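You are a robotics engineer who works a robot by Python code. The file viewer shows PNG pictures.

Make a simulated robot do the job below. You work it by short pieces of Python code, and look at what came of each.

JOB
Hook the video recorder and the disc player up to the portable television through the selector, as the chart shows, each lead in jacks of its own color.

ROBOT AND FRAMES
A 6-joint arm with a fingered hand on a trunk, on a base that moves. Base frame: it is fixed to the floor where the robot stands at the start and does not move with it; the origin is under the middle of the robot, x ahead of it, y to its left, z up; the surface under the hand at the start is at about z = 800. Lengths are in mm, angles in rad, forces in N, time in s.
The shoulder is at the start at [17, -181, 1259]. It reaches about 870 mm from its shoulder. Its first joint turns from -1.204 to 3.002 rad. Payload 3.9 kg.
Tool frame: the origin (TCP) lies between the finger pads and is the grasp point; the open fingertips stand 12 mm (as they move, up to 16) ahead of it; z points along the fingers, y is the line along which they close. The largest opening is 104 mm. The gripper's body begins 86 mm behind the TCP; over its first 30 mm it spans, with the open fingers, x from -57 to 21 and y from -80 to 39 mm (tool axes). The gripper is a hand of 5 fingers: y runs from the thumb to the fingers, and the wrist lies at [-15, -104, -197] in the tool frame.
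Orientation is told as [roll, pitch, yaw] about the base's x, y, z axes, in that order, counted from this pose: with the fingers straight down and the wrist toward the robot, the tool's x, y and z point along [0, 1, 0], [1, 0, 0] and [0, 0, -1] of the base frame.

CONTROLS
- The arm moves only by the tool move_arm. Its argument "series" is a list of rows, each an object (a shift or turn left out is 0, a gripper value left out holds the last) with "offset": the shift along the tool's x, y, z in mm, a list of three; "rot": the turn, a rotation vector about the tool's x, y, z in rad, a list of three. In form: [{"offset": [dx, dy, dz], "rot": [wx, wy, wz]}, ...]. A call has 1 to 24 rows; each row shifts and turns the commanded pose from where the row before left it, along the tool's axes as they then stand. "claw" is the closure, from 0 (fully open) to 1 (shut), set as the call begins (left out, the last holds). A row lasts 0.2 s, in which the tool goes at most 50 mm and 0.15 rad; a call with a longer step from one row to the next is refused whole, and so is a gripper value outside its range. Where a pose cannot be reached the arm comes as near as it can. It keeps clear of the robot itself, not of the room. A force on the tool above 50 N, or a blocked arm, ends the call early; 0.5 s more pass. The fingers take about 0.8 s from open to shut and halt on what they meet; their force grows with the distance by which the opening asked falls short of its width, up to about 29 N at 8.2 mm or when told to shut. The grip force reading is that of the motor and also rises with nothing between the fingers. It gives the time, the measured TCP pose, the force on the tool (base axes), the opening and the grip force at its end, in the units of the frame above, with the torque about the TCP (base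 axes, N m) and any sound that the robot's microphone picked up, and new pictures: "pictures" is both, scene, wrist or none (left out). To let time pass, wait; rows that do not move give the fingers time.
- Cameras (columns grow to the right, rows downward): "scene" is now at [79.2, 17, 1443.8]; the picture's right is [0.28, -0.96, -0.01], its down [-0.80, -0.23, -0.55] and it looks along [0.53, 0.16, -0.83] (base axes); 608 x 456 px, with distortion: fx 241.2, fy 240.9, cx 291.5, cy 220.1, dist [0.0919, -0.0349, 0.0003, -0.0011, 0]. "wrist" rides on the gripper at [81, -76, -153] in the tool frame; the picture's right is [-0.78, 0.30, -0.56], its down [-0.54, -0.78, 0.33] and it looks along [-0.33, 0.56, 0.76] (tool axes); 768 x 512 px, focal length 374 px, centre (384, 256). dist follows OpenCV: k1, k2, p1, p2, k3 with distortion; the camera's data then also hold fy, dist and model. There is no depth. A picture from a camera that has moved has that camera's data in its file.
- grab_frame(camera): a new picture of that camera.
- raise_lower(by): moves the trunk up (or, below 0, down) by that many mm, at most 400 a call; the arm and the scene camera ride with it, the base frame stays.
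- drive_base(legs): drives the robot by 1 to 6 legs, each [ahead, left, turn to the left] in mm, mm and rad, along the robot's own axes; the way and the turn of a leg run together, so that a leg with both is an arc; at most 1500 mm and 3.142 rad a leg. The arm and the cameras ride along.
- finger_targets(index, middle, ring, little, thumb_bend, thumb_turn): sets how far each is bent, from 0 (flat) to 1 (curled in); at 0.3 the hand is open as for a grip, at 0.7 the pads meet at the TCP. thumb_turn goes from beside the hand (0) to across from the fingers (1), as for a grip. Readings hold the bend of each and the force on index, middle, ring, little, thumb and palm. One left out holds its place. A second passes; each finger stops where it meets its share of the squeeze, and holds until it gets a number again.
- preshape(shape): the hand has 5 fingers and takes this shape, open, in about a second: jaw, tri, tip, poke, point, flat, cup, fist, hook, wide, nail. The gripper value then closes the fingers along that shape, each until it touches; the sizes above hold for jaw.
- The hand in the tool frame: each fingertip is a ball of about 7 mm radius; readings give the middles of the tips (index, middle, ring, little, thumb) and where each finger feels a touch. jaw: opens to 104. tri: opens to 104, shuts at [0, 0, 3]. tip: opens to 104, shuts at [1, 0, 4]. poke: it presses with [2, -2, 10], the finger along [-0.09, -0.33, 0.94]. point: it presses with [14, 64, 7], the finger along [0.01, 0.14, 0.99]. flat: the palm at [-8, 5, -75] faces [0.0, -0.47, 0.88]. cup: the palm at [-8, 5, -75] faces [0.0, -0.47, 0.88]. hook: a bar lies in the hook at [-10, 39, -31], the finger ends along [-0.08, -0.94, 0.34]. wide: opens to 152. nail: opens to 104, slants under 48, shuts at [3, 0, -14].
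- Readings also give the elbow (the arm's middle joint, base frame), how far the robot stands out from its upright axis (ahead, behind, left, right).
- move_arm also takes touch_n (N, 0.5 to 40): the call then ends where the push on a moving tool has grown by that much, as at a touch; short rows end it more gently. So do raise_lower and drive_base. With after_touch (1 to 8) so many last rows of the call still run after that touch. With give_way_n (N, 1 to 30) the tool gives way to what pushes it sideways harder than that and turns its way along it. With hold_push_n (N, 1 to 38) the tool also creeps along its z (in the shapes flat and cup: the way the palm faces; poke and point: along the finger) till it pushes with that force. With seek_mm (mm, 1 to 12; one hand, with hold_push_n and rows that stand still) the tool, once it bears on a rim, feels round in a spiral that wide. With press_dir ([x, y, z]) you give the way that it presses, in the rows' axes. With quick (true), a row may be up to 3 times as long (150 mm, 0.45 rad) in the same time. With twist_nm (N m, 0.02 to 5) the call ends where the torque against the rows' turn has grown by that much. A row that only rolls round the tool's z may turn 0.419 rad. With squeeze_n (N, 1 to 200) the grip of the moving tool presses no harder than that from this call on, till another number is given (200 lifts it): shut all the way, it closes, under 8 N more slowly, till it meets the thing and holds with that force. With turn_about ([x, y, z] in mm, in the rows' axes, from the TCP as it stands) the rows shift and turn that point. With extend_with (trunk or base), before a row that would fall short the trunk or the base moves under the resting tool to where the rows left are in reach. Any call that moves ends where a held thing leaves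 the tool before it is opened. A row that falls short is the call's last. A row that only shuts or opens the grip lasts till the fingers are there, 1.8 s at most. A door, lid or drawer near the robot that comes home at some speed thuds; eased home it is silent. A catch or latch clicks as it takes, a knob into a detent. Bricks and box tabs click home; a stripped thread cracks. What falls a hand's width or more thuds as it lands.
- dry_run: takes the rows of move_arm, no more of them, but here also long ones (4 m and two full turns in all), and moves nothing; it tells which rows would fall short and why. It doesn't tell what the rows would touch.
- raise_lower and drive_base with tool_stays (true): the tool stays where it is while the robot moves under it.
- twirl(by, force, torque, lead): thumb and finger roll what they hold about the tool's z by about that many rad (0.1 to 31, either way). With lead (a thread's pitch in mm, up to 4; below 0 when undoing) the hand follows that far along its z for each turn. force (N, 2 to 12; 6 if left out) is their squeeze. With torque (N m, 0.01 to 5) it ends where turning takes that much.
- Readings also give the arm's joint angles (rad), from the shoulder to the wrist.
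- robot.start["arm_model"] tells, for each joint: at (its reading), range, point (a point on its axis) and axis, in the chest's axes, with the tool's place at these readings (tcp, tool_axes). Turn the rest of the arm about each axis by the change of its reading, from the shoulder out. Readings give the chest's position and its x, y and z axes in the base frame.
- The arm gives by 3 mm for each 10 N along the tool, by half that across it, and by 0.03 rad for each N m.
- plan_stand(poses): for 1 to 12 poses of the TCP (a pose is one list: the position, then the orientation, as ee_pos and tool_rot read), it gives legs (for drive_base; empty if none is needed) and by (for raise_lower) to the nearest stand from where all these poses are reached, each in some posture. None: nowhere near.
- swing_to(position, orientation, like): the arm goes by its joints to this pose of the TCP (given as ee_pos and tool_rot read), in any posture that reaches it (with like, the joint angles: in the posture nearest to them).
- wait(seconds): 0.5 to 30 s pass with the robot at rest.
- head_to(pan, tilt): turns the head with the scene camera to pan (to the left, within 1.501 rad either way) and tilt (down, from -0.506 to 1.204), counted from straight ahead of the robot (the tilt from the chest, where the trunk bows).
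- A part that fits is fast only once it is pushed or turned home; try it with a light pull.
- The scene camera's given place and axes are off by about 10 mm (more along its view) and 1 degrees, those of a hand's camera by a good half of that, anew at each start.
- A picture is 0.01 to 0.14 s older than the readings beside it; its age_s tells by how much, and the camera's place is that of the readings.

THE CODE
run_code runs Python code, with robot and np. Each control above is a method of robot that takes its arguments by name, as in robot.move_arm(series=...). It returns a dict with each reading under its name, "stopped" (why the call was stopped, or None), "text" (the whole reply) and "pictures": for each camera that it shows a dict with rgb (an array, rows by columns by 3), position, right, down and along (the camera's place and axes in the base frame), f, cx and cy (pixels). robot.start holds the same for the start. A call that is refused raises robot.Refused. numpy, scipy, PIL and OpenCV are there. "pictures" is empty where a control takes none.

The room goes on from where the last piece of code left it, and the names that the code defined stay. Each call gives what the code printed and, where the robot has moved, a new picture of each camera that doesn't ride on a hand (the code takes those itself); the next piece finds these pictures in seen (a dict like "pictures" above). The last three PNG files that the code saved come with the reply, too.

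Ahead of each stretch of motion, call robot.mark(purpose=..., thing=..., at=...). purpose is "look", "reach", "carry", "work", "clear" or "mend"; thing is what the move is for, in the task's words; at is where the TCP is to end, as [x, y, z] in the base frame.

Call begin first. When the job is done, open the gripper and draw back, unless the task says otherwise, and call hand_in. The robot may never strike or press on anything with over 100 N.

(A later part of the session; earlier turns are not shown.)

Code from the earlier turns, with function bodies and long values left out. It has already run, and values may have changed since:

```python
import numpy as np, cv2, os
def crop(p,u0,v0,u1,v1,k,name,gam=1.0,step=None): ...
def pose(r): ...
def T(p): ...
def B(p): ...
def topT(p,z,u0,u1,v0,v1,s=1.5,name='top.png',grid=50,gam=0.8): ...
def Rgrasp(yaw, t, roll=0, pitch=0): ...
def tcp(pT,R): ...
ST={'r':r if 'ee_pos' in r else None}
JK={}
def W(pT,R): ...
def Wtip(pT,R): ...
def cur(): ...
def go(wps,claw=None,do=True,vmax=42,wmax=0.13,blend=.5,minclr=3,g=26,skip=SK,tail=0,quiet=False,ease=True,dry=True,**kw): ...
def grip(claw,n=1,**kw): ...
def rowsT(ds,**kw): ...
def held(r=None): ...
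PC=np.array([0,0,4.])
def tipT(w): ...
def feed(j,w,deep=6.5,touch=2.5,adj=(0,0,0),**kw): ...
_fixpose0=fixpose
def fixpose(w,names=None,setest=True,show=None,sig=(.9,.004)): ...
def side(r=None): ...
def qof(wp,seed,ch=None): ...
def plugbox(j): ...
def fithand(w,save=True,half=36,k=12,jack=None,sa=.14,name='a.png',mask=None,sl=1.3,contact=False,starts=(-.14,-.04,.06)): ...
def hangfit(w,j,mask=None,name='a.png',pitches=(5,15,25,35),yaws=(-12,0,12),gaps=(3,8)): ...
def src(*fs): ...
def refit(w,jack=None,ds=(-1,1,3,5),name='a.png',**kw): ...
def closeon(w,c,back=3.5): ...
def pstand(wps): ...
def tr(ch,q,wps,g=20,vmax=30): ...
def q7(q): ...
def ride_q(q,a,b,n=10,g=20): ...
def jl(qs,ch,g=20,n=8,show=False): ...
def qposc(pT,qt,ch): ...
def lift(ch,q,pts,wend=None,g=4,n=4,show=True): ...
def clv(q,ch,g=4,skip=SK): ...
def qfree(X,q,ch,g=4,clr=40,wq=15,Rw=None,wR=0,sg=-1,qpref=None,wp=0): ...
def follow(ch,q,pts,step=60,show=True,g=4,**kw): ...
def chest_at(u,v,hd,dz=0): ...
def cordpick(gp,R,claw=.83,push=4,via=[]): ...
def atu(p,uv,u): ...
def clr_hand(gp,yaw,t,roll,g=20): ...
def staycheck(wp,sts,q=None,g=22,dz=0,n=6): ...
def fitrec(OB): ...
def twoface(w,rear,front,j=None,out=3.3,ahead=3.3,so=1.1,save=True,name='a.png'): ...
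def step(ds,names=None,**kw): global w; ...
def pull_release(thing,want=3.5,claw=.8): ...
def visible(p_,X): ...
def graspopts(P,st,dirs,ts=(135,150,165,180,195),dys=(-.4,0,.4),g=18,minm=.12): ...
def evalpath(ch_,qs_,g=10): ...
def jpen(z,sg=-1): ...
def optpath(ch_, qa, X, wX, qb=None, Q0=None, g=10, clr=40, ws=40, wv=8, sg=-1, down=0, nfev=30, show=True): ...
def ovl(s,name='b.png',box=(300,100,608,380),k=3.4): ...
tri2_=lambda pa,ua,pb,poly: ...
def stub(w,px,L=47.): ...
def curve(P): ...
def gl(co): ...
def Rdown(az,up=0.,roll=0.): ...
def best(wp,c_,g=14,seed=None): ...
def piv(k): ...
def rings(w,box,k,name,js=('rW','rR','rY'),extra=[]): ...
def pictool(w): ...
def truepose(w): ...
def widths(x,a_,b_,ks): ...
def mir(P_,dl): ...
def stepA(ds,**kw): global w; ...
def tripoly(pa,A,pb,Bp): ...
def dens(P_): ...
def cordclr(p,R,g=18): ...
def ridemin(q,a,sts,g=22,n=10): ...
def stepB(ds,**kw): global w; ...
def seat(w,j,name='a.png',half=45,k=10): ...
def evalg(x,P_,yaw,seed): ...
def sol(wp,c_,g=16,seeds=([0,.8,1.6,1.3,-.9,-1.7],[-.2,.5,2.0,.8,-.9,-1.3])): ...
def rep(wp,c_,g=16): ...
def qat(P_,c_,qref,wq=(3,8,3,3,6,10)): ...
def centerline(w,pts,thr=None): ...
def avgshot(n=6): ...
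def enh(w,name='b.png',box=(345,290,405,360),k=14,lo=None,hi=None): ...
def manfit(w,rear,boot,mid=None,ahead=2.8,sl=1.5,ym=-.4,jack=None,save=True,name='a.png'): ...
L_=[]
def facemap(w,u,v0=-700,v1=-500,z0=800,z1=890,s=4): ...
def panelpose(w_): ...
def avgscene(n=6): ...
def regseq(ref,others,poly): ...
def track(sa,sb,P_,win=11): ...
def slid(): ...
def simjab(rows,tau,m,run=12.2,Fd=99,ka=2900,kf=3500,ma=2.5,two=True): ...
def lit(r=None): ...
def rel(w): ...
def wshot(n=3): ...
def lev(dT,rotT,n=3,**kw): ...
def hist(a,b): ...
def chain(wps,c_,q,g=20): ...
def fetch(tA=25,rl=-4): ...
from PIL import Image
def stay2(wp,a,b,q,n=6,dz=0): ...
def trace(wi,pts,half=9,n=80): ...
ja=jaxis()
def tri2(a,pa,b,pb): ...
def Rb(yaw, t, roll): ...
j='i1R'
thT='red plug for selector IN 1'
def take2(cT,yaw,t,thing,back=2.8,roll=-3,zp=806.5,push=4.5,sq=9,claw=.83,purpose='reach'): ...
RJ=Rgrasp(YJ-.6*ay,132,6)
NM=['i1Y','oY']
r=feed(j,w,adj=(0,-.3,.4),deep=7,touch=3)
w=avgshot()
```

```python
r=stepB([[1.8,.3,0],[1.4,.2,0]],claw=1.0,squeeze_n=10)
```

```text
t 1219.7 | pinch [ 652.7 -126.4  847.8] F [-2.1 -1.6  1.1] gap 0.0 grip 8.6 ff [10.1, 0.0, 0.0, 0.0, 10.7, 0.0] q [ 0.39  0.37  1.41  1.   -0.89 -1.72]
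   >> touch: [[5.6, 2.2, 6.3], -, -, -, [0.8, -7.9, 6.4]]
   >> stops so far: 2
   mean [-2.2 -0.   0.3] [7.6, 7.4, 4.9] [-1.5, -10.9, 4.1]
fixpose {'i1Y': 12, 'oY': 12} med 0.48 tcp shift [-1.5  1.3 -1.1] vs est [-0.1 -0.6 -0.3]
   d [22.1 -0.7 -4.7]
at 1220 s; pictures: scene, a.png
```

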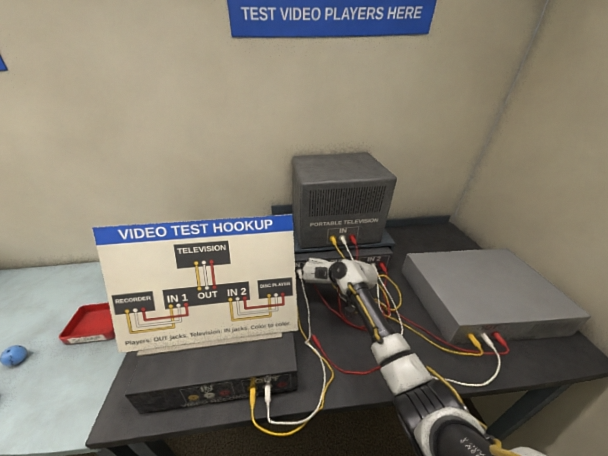

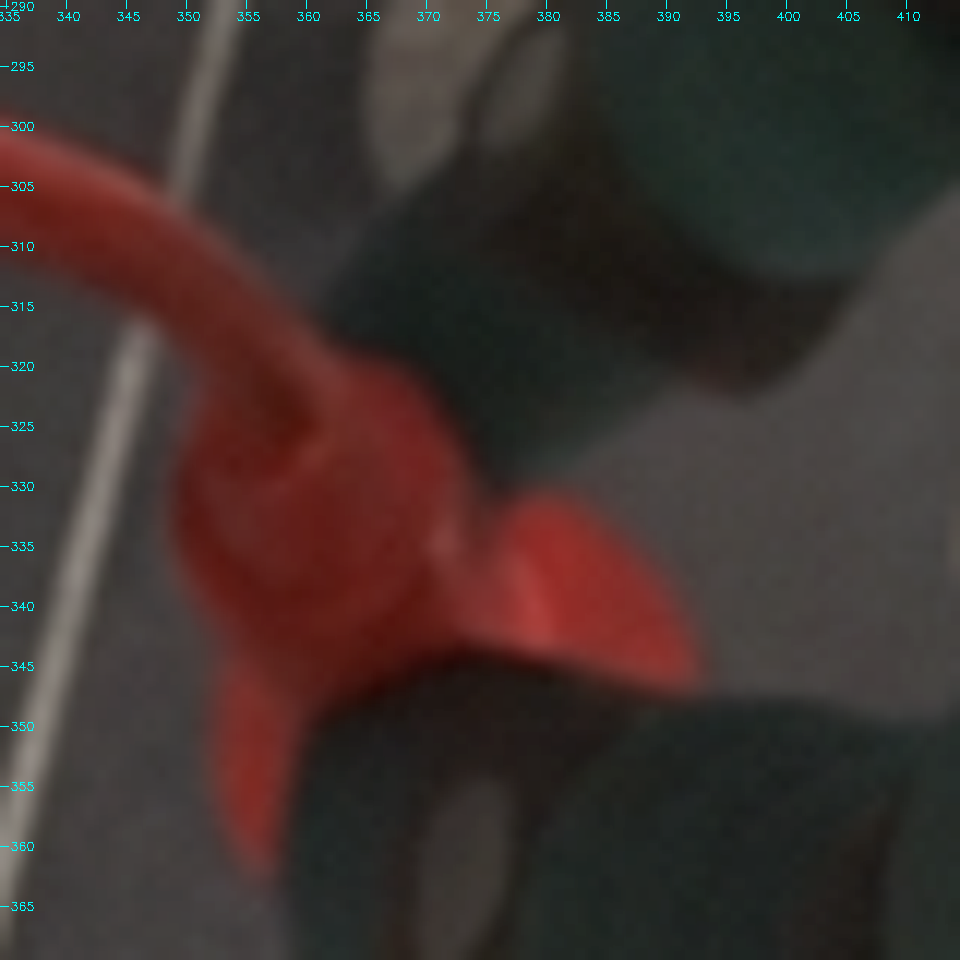

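```python
for t_,n,r_ in L_:
    if 880<t_<887 or 1005<t_<1016 or 752<t_<759 or t_>1215:
        p_,R_=pose(r_);print(round(t_,1),T(p_+R_@PC).round(1),T(r_['force']).round(1),r_['fingertips'][0],r_['fingertips'][4],r_['finger forces'][0],r_['finger_gap'],r_['bend'][0],r_['bend'][4],[l for l in r_['text'].split('\n') if l.startswith('heard')])
```

```text
752.7 [290.2  59.7 845.5] [-0.6 -0.5  0.3] [1.7, 11.5, 5.1] [-0.1, -11.5, 3.4] 4.1 5.4 0.65 0.67 []
754.4 [300.   61.7 846. ] [ 2.   0.5 -0.9] [1.7, 11.5, 5.1] [0.3, -10.7, 2.8] 5.9 4.4 0.65 0.68 []
755.8 [304.   61.9 845.6] [-2.4  0.5 -0.4] [1.3, 9.7, 4.4] [1.0, -9.5, 2.4] 10.1 4.7 0.66 0.68 []
756.9 [307.   62.7 844. ] [-9.6  1.4  1.9] [0.9, 10.1, 4.3] [1.0, -9.5, 2.4] 13.5 5.2 0.66 0.68 []
758.0 [310.   60.6 844.9] [-9.7  5.1  2.1] [0.9, 10.1, 4.3] [1.0, -9.5, 2.4] 15.8 4.9 0.66 0.68 ['heard: snap']
880.6 [638.6 -92.8 846.6] [ 1.1  0.1 -0.9] [1.3, 12.0, 4.0] [-0.3, -11.3, 3.2] 3.6 8.1 0.66 0.67 []
882.2 [647.7 -93.1 844.3] [-1.9  0.3 -0.6] [0.9, 11.6, 3.9] [-0.3, -11.3, 3.2] 4.2 8.4 0.66 0.67 []
883.1 [651.9 -93.4 845.1] [-3.2 -0.2  0.1] [0.9, 11.6, 3.9] [1.6, -9.8, 3.0] 9.4 7.3 0.67 0.68 []
884.2 [656.4 -92.9 844.4] [-10.9   1.8   2.6] [0.9, 11.6, 3.9] [0.5, -8.8, 3.0] 12.8 6.4 0.66 0.68 []
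885.2 [657.9 -93.6 847. ] [-11.    0.4   2.2] [0.9, 11.6, 3.9] [2.0, -9.3, 2.6] 12.2 6.4 0.66 0.68 []
886.1 [661.7 -91.8 848.4] [-8.6 -0.2  1.2] [1.6, 9.8, 4.1] [0.4, -8.2, 1.9] 11.5 6.2 0.67 0.68 ['heard: snap']
1006.1 [ 638.2 -360.   845.7] [0.1 0.2 0.2] [0.4, 10.9, 4.6] [-0.5, -12.2, 2.8] 4.9 6.2 0.67 0.67 []
1007.9 [ 647.  -366.4  848.8] [-1.2 -0.3  0.7] [1.4, 8.7, 3.9] [0.9, -13.4, 2.9] 7.3 4.3 0.67 0.67 []
1008.6 [ 644.9 -363.3  848. ] [-1.   0.1  0.8] [1.0, 8.6, 4.9] [0.1, -12.4, 3.2] 4.7 3.2 0.66 0.68 []
1010.5 [ 649.5 -361.9  844.9] [-2.1 -0.2 -0.5] [1.9, 7.5, 4.9] [-0.6, -13.2, 4.6] 8.1 2.3 0.67 0.68 []
1011.8 [ 651.1 -363.2  845.6] [-5.3  1.4  0. ] [2.2, 10.1, 4.9] [0.5, -12.2, 4.2] 12.4 1.6 0.67 0.69 []
1012.8 [ 655.4 -361.4  845.9] [-8.2  1.7  2.6] [1.5, 8.3, 5.1] [0.3, -10.7, 3.3] 14.6 0.7 0.66 0.68 []
1013.8 [ 656.9 -360.4  846.4] [-13.7   1.5   3.8] [1.5, 8.3, 5.1] [1.4, -10.4, 2.4] 15.4 1.2 0.67 0.68 []
1015.1 [ 658.7 -361.1  846.5] [-11.    0.6   0.1] [1.5, 8.3, 5.1] [2.3, -11.9, 3.3] 13.5 1.2 0.67 0.68 []
at 1220 s; pictures: none, as the robot has not moved
```

```python
r=stepB([[.6,0,-.7],[.6,0,-.7]],claw=1.0,squeeze_n=4)
```

```text
t 1221.3 | pinch [ 653.1 -123.6  847.5] F [-3.   1.8  1.3] gap 0.0 grip 4.3 ff [8.0, 0.1, 0.1, 0.0, 5.2, 0.0] q [ 0.39  0.37  1.41  1.   -0.89 -1.73]
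   >> touch: [[1.8, 2.8, 5.1], -, -, -, [2.2, -8.4, 6.5]]
   >> stops so far: 2
   mean [-2.6  1.3  0.6] [1.8, 7.9, 4.8] [-1.2, -12.1, 3.9]
fixpose {'i1Y': 13, 'oY': 12} med 0.57 tcp shift [-1.1 -1.  -0.6] vs est [-0.5 -0.1  1.3]
   d [21.3 -1.2 -5. ]
at 1221 s; pictures: scene, a.png
```

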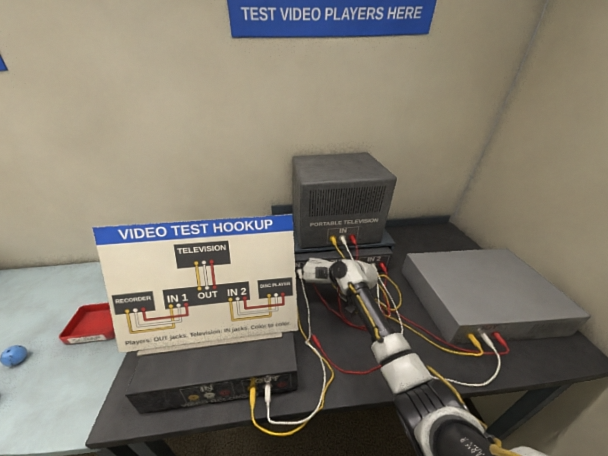

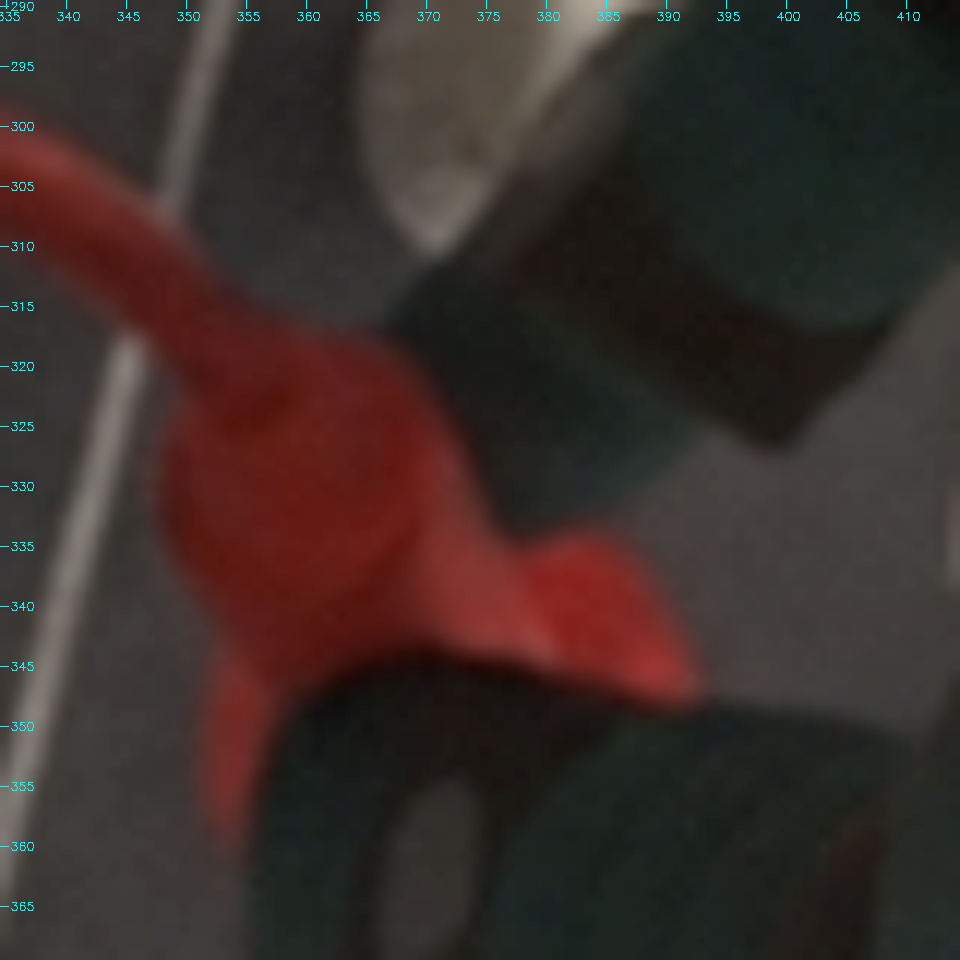

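```python
ST['est']=pose(ST['r'])
robot.mark(purpose='reach',thing=thT,at=(cur()[0]+B([0,0,-7])).tolist())
r=grip(.85)
r=rowsT([[0,0,-3],[0,0,-3],[0,0,0]])
w=avgshot();fixpose(w,names=NM,sig=(2,.005),setest=False);pp,RR_=truepose(w);print('   d',(JK[j]-T(pp+RR_@PC)).round(1),r['fingertips'][0],r['fingertips'][4])
enh(w,'b.png',(340,295,410,370),13,lo=15,hi=150);ch_,ah_=hangfit(w,j)
```

```text
t 1222.7 | pinch [ 655.  -125.1  845.9] F [ 1.  -0.1 -0.6] gap 15.8 grip 0.0 ff [0.1, 0.0, 0.0, 0.0, 0.0, 0.0] q [ 0.4   0.37  1.4   1.   -0.89 -1.73]
   >> stops so far: 2
t 1223.5 | pinch [ 654.9 -123.9  840. ] F [-0.5 -0.1  0. ] gap 15.1 grip 0.1 ff [0.0, 0.0, 0.0, 0.1, 0.1, 0.0] q [ 0.4   0.36  1.39  1.01 -0.88 -1.75]
   >> stops so far: 2
fixpose {'i1Y': 10, 'oY': 13} med 0.32 tcp shift [ 0.1 -0.3  0. ] vs est [ 1.5 -0.4 -1.2]
   d [18.3 -1.5  1.9] [-0.1, 15.0, 2.9] [0.4, -16.3, 3.5]
34.8 gap 4.3 yaw,pitch [4.6 4.6] [ 654.9 -126.4  841. ]
34.1 gap 2.7 yaw,pitch [2.  6.5] [ 656.6 -125.8  840.7]
33.6 gap 3.6 yaw,pitch [5.6 5.7] [ 655.7 -126.2  841.3]
32.5 gap 8.3 yaw,pitch [7.3 2.6] [ 651.1 -127.7  841.7]
30.2 gap 1.1 yaw,pitch [2.8 7.8] [ 658.1 -125.7  841.2]
at 1223 s; pictures: scene, b.png, a.png
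```

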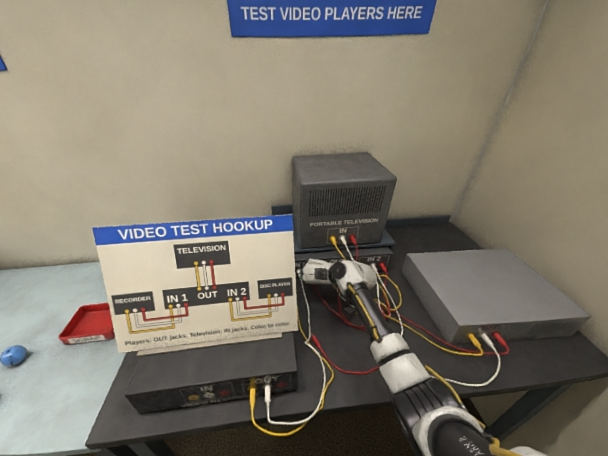

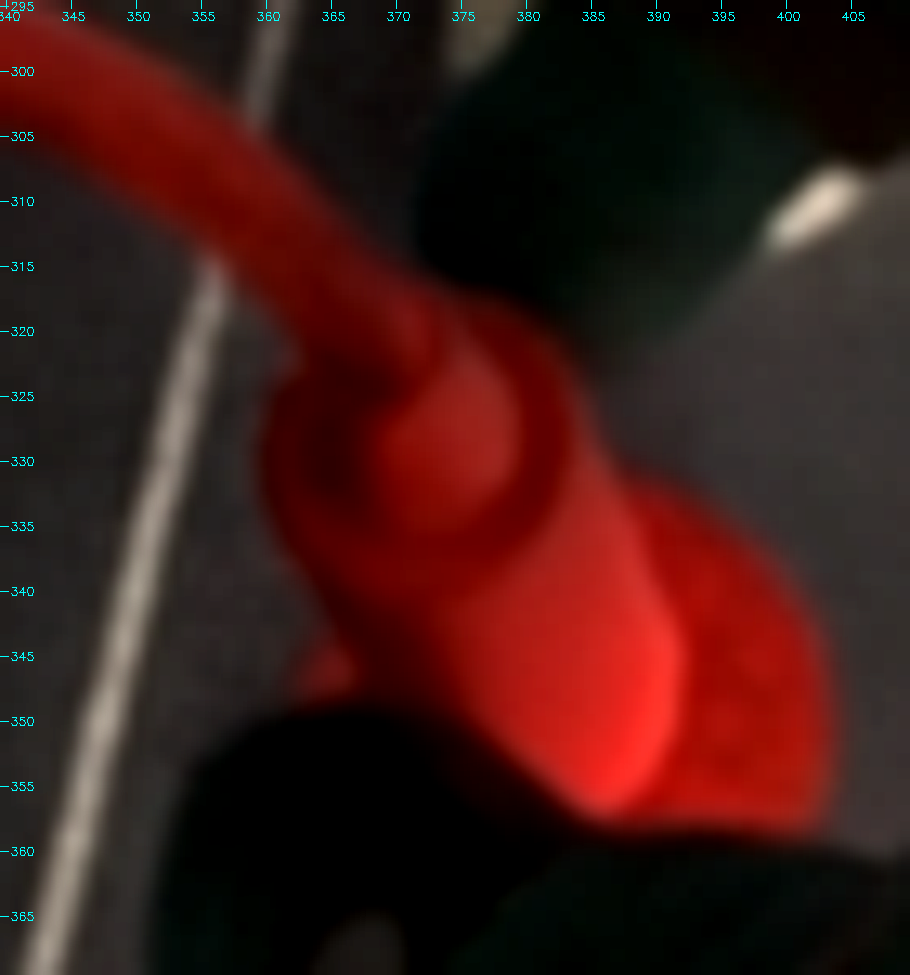

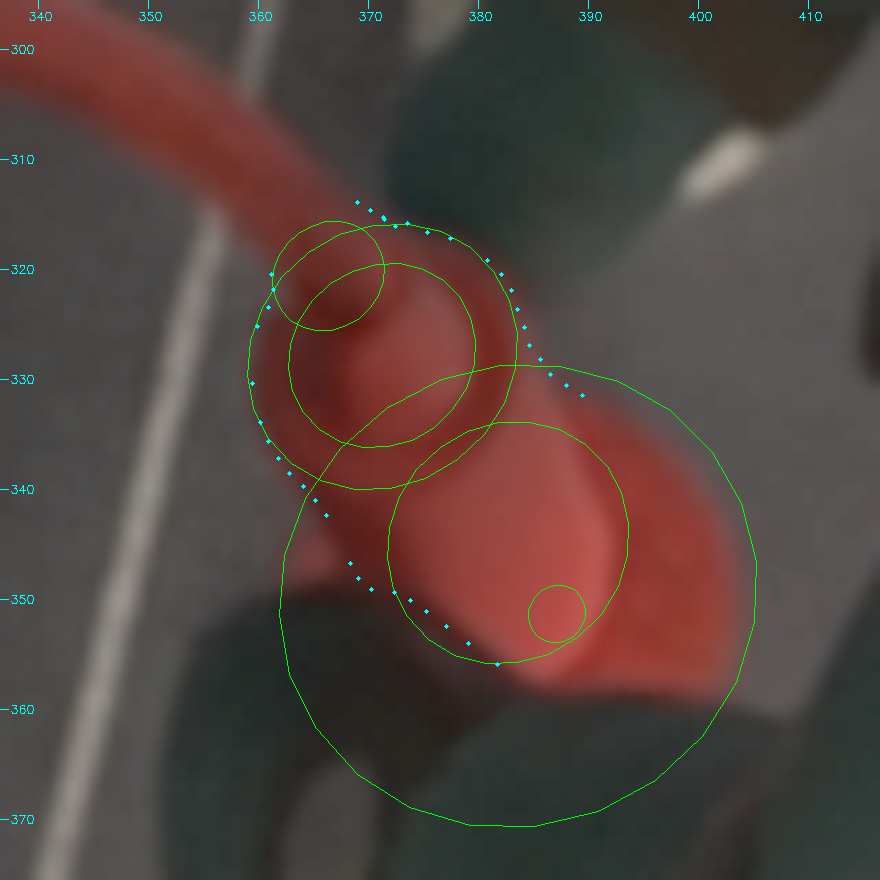

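```python
ST['est']=pose(ST['r'])
robot.mark(purpose='work',thing=thT,at=(cur()[0]+B([6,0,0])).tolist())
r=rowsT([[-2,-.5,.4],[0,0,0]]);r=stepB([[0,0,0]],claw=1.0,squeeze_n=11)
```

```text
t 1224.0 | pinch [ 652.1 -125.4  841.1] F [-0.3 -0.1 -0.9] gap 15.1 grip 0.0 ff [0.1, 0.0, 0.0, 0.0, 0.1, 0.1] q [ 0.39  0.37  1.4   1.01 -0.88 -1.74]
   >> stops so far: 2
t 1225.6 | pinch [ 652.  -124.9  841. ] F [1.  0.  0.4] gap 5.7 grip 5.2 ff [5.3, 0.1, 0.0, 0.0, 5.5, 0.0] q [ 0.39  0.37  1.4   1.01 -0.88 -1.74]
   >> touch: [[0.1, 5.4, 3.9], -, -, -, [-0.1, -6.2, 3.3]]
   >> stops so far: 2
   mean [ 0.1 -0.2  0. ] [1.5, 10.5, 3.7] [0.6, -11.6, 2.9]
fixpose {'i1Y': 9, 'oY': 12} med 0.27 tcp shift [-0.1 -0.2 -0.7] vs est [-0.9 -0.7 -0.1]
   d [21.3 -0.6  1.6]
at 1226 s; pictures: scene, a.png
```

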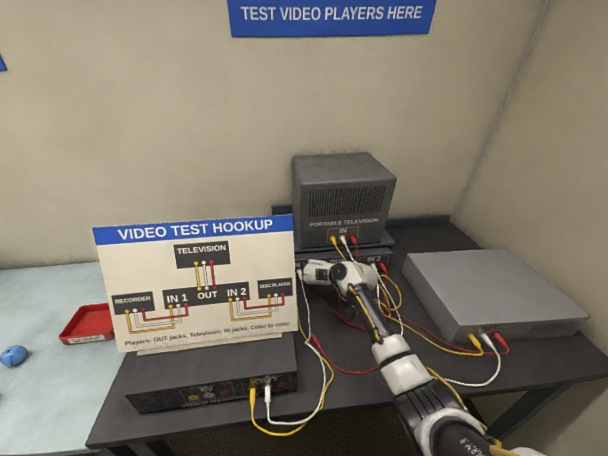

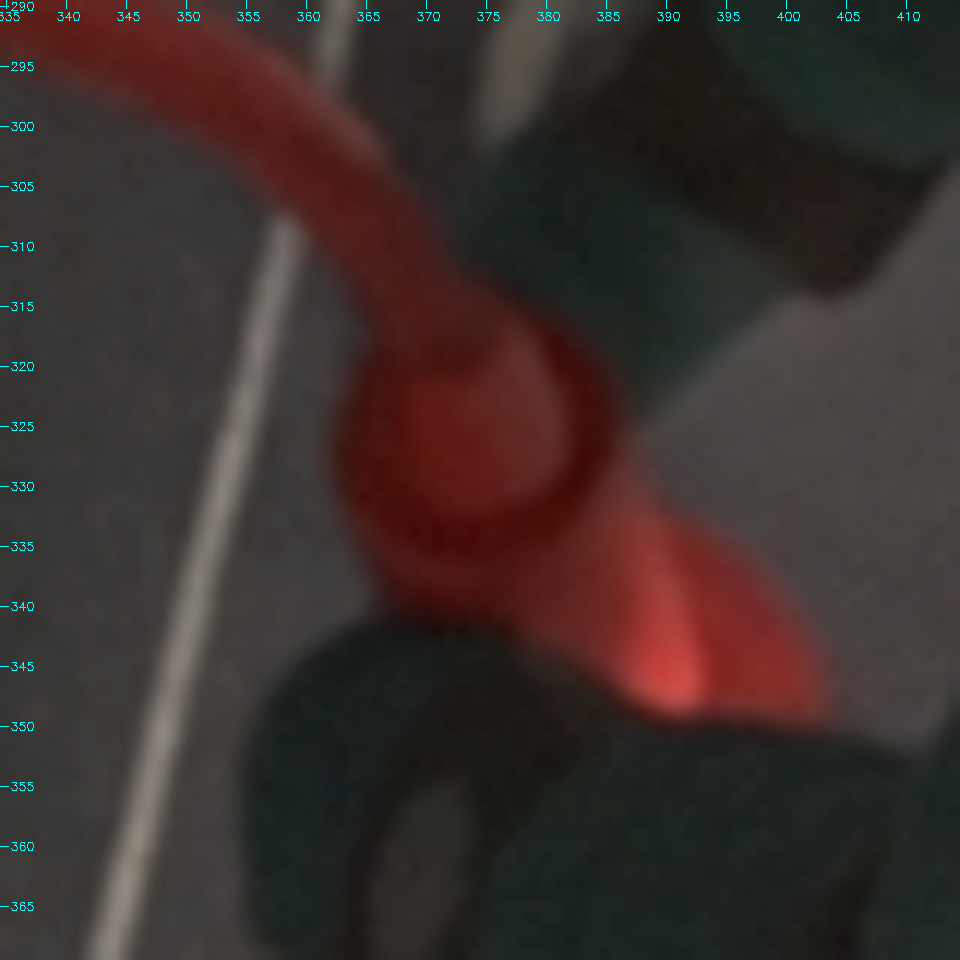

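```python
r=stepB([[1.5,0,.2],[1.5,0,.2]],claw=1.0,squeeze_n=12)
if 'snap' not in r['text'] and held() and abs(T(r['force'])[0])<9: r=stepB([[2.2,0,0]]*2,squeeze_n=12)
```

```text
t 1226.9 | pinch [ 653.5 -124.3  842. ] F [-2.9  0.3 -0.5] gap 7.8 grip 11.8 ff [12.0, 0.0, 0.1, 0.0, 11.9, 0.1] q [ 0.4   0.37  1.39  1.01 -0.88 -1.75]
   >> touch: [[-0.3, 6.0, 2.7], -, -, -, [0.7, -5.6, 3.1]]
   >> stops so far: 2
   mean [-3.2  0.2  0.2] [1.3, 10.4, 4.0] [0.0, -11.7, 2.8]
fixpose {'i1Y': 10, 'oY': 12} med 0.27 tcp shift [ 0.3 -0.4 -1.6] vs est [-2.1 -0.3 -0.4]
   d [19.5 -1.   1.5]
t 1227.8 | pinch [ 654.7 -124.8  840.1] F [-8.4  0.8  0.9] gap 7.0 grip 12.2 ff [13.2, 0.0, 0.1, 0.1, 12.7, 0.0] q [ 0.41  0.37  1.37  1.02 -0.88 -1.76]
   >> touch: [[-1.0, 6.2, 3.6], -, -, -, [1.5, -5.3, 2.9]]
   >> stops so far: 2
   mean [-7.3  0.8  0.2] [1.3, 10.4, 4.0] [1.5, -10.9, 3.6]
fixpose {'i1Y': 11, 'oY': 13} med 0.41 tcp shift [0.4 0.3 0.6] vs est [-5.1 -0.1 -0.1]
   d [18.1 -1.2  1.2]
at 1228 s; pictures: scene, a.png
```

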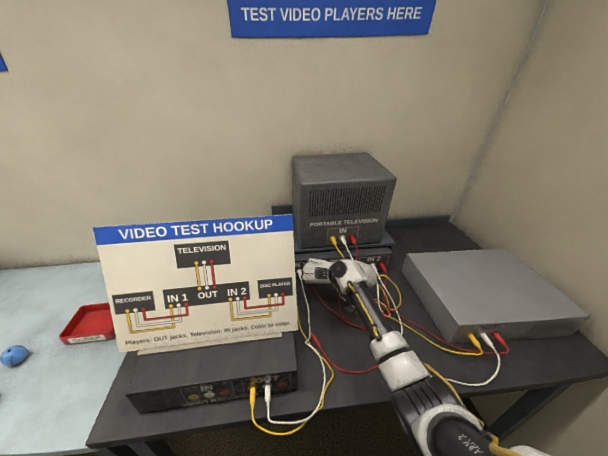

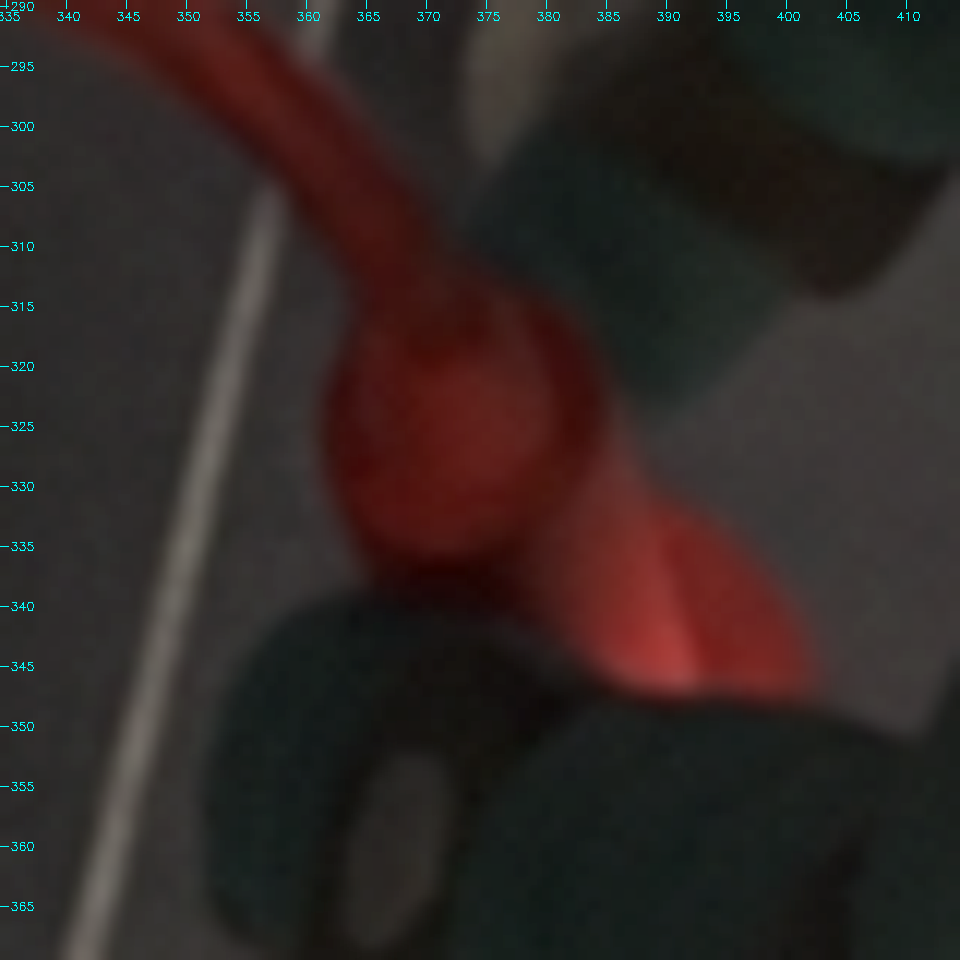

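```python
r=stepB([[2.2,.3,0]]*2,squeeze_n=13)
```

```text
t 1228.7 | pinch [ 657.  -123.9  840.4] F [-12.3  -0.1   0.6] gap 6.8 grip 12.7 ff [13.9, 0.1, 0.0, 0.1, 14.3, 0.0] q [ 0.42  0.36  1.35  1.02 -0.88 -1.76]
   >> touch: [[0.8, 6.0, 3.4], -, -, -, [1.7, -6.5, 2.6]]
   >> stops so far: 2
   mean [-11.4  -0.3   0.8] [1.3, 10.4, 4.0] [1.5, -10.9, 3.6]
fixpose {'i1Y': 11, 'oY': 12} med 0.42 tcp shift [-0.  -0.3 -0.4] vs est [-7.7 -0.4 -0.8]
   d [16.3 -1.5  1.9]
at 1229 s; pictures: scene, a.png
```

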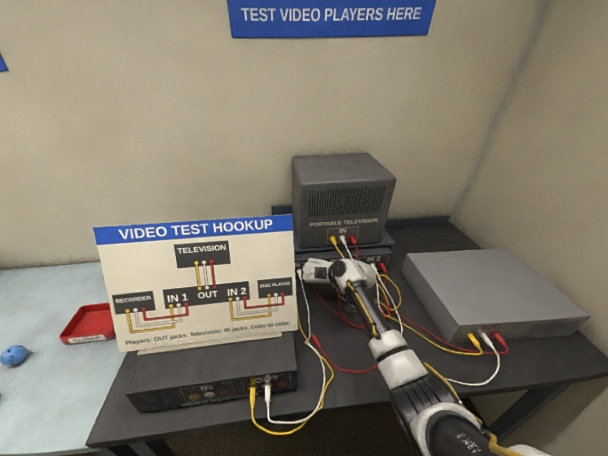

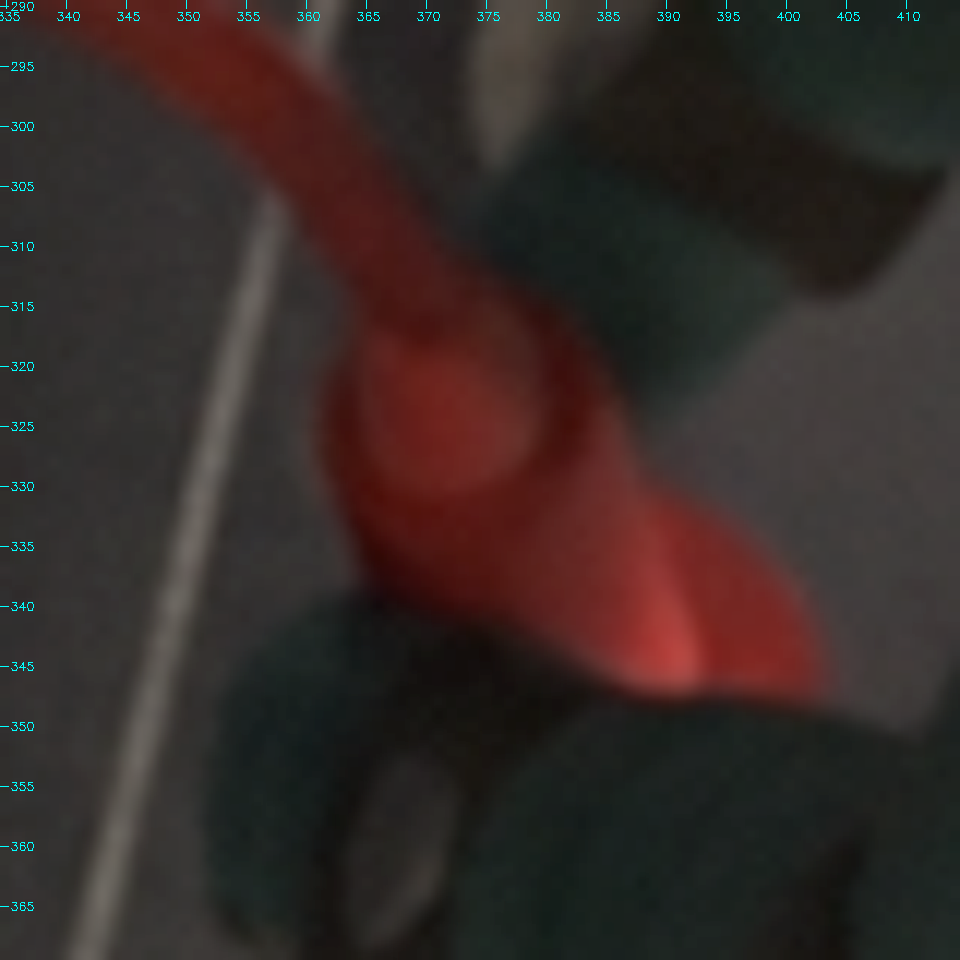

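```python
r=stepB([[1.4,-.2,.6]]*2,squeeze_n=13)
```

```text
t 1229.6 | pinch [ 660.7 -123.   841.2] F [-11.2  -0.7  -0.3] gap 6.7 grip 13.0 ff [13.7, 0.1, 0.0, 0.0, 14.7, 0.0] q [ 0.43  0.36  1.34  1.02 -0.89 -1.77]
   >> touch: [[-0.1, 6.1, 3.3], -, -, -, [1.4, -6.6, 3.2]]
   >> heard: snap
   >> stops so far: 2
   mean [-10.6  -0.2  -0.8] [1.3, 10.4, 4.0] [1.4, -10.8, 3.7]
fixpose {'i1Y': 13, 'oY': 12} med 0.29 tcp shift [-0.  -1.4 -0.2] vs est [-6.8 -0.2 -1. ]
   d [12.6 -1.3  1. ]
at 1230 s; pictures: scene, a.png
```

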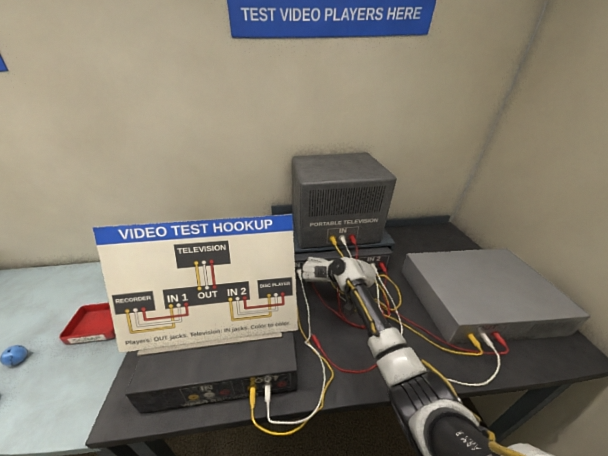

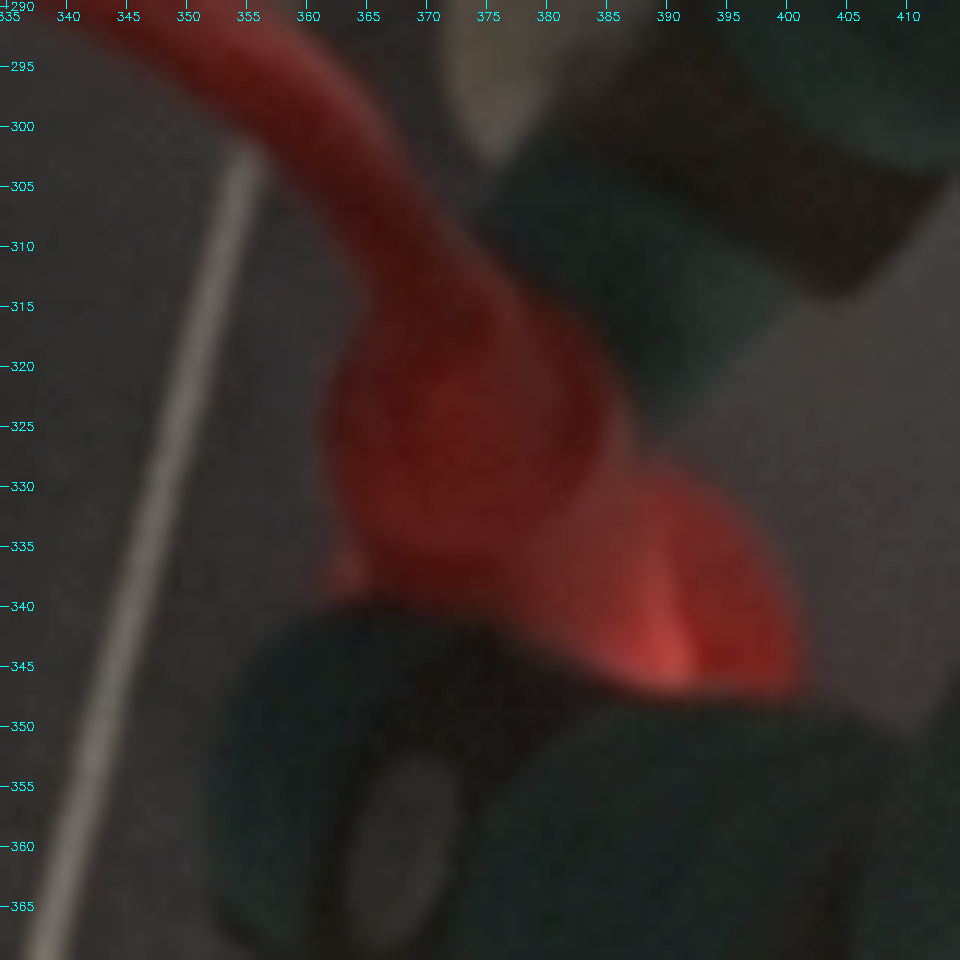

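```python
r=pull_release(thT,want=5.5,claw=.84);plugbox(j)
w=avgshot();fixpose(w,names=NM,sig=(2,.005),setest=False);seat(w,j)
s=avgscene();im=topT(s,802,200,560,-400,20,s=2.3,name='b.png')
```

```text
t 1230.5 | pinch [ 656.7 -126.2  840.8] F [ 4.5 -0.5 -2.7] gap 5.6 grip 12.5 ff [10.8, 0.0, 0.1, 0.1, 11.7, 0.0] q [ 0.4   0.37  1.38  1.01 -0.88 -1.75]
   >> touch: [[0.2, 5.9, 2.8], -, -, -, [-0.3, -5.6, 2.3]]
   >> stops so far: 2
PULL 4.5
t 1232.3 | pinch [ 655.6 -126.2  842.3] F [-0.1  0.8  0.3] gap 15.1 grip 0.0 ff [0.1, 0.0, 0.0, 0.0, 0.0, 0.1] q [ 0.41  0.37  1.38  1.01 -0.88 -1.75]
   >> stops so far: 2
fixpose {'i1Y': 12, 'oY': 11} med 0.28 tcp shift [ 1.3  0.5 -0.4] vs est [0.4 0.6 0.8]
at 1232 s; pictures: scene, a.png, b.png
```

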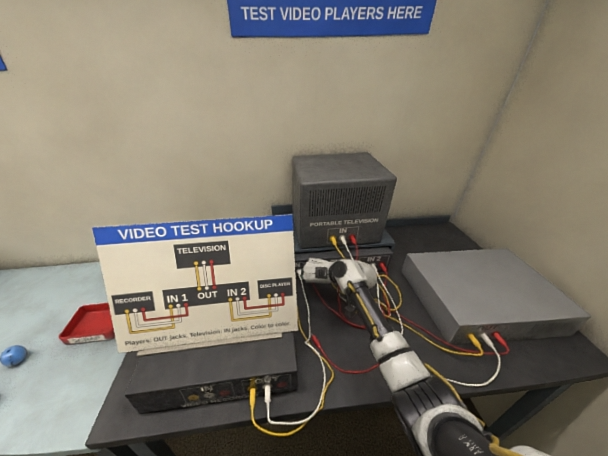

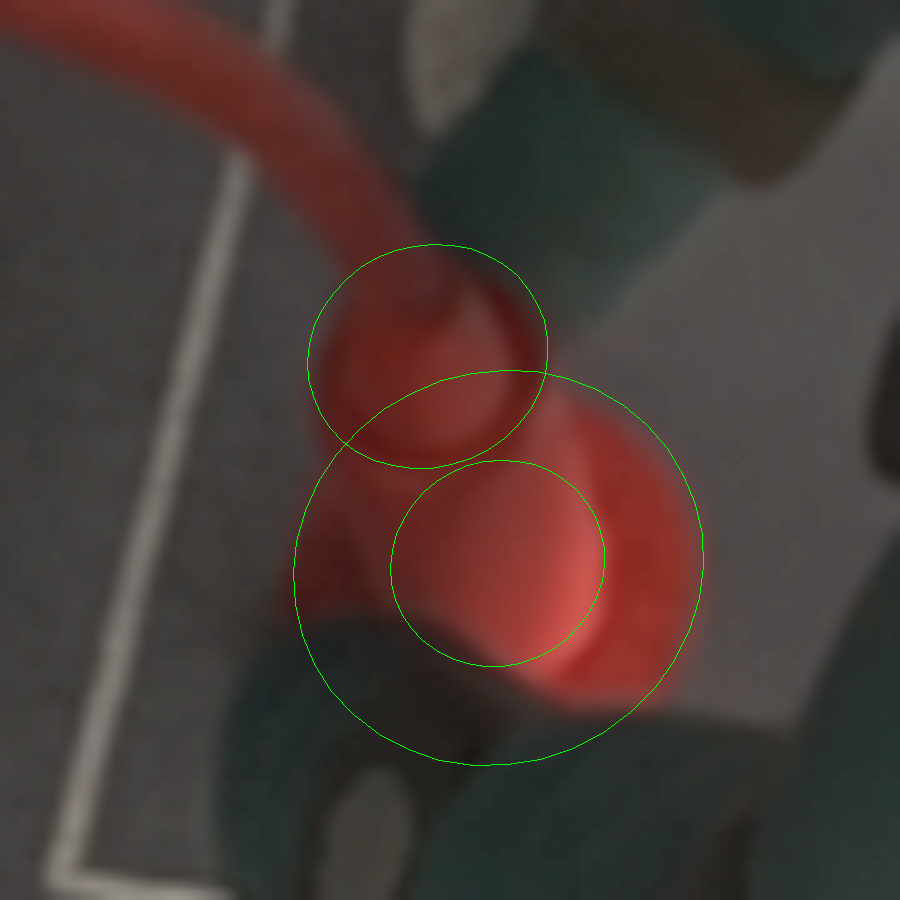

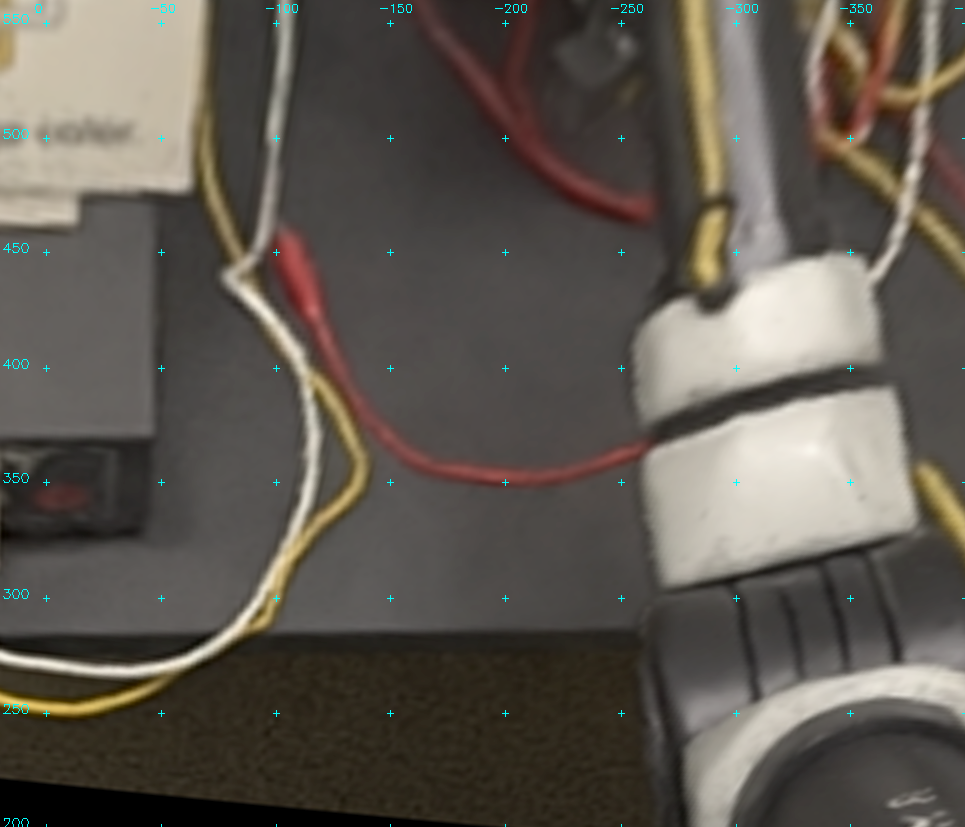

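```python
ST['est']=pose(ST['r']);thH='red plug for the recorder OUT'
wps=[W([646,-126,868],RJ),W([590,-130,888],Rgrasp(.05,134,2)),W([510,-140,890],Rgrasp(.2,135,0)),W([440,-135,880],Rgrasp(.3,135,0))]
ps=go(wps,do=False,vmax=32,g=16);print([cordclr(*p_) for p_ in ps])
q_=qof(wps[-1],ST['r']['joint angles']);q_=stay2(wps[-1],(-44,2,.283),(-222,72,.28),q_,n=4)
```

```text
rows 9 ik err 0.0 jump 0.13 q end [-0.26  0.88  0.    2.16  1.29 -0.79 -1.59] [(13.0, 'idx', 'p_i1W', 0), (15.0, 'thb', 'p_i1R', 0), (26.0, 'curl', 'sel', 0), (42.0, 'curl', 'chart', 8)]
every row is in reach
[(19, 'flange', 'red1'), (26, 'thb', 'red1'), (28, 'thb', 'red1'), (34, 'thb', 'red1'), (38, 'tip', 'red1'), (49, 'tip', 'red1'), (68, 'tip', 'red1'), (81, 'tip', 'red1'), (87, 'tip', 'red1')]
    [-44.     2.     0.28] 0.0 [-0.27  0.88  2.17  1.29 -0.79 -1.58] 0.34 (42.0, 'curl', 'chart')
    [-103.33   25.33    0.28] 0.0 [-0.06  0.83  1.95  1.42 -0.93 -1.73] 0.56 (42.0, 'curl', 'chart')
    [-162.67   48.67    0.28] 0.0 [ 0.17  0.75  1.68  1.46 -1.1  -1.88] 0.81 (42.0, 'curl', 'chart')
    [-222.     72.      0.28] 0.0 [ 0.43  0.67  1.35  1.43 -1.24 -2.05] 0.76 (42.0, 'curl', 'chart')
at 1232 s; pictures: scene
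```

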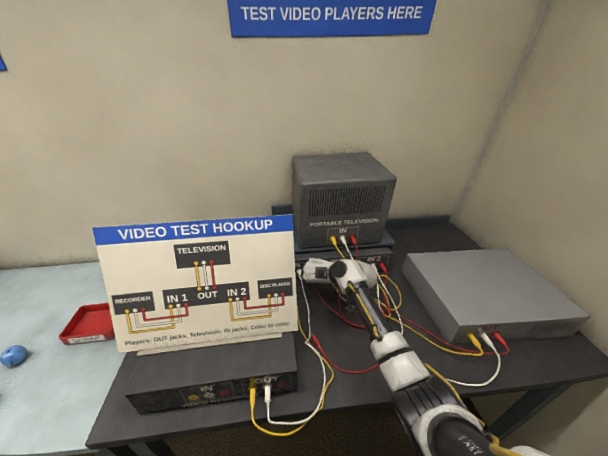

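```python
robot.mark(purpose='reach',thing=thH,at=tcp([440,-110,807],Rgrasp(.3,133)).tolist())
wps[-1]=W([435,-140,876],Rgrasp(.3,135,0))
r=go(wps,vmax=32,g=16,claw=.82,quiet=True,tail=1)
w=avgshot();s=avgscene();Image.fromarray((255*(w['rgb']/255.)**.8).astype(np.uint8)).save('a.png');crop(s,260,230,420,400,6,'b.png',.7,step=10)
```

```text
t 1235.6 | pinch [ 434.1 -138.5  876.8] F [-0.3  0.1  0.4] gap 17.1 grip 0.0 ff [0.0, 0.0, 0.1, 0.0, 0.0, 0.1] q [-0.29  0.9   2.18  1.28 -0.77 -1.58]
   >> stops so far: 2
at 1236 s; pictures: scene, a.png, b.png
```

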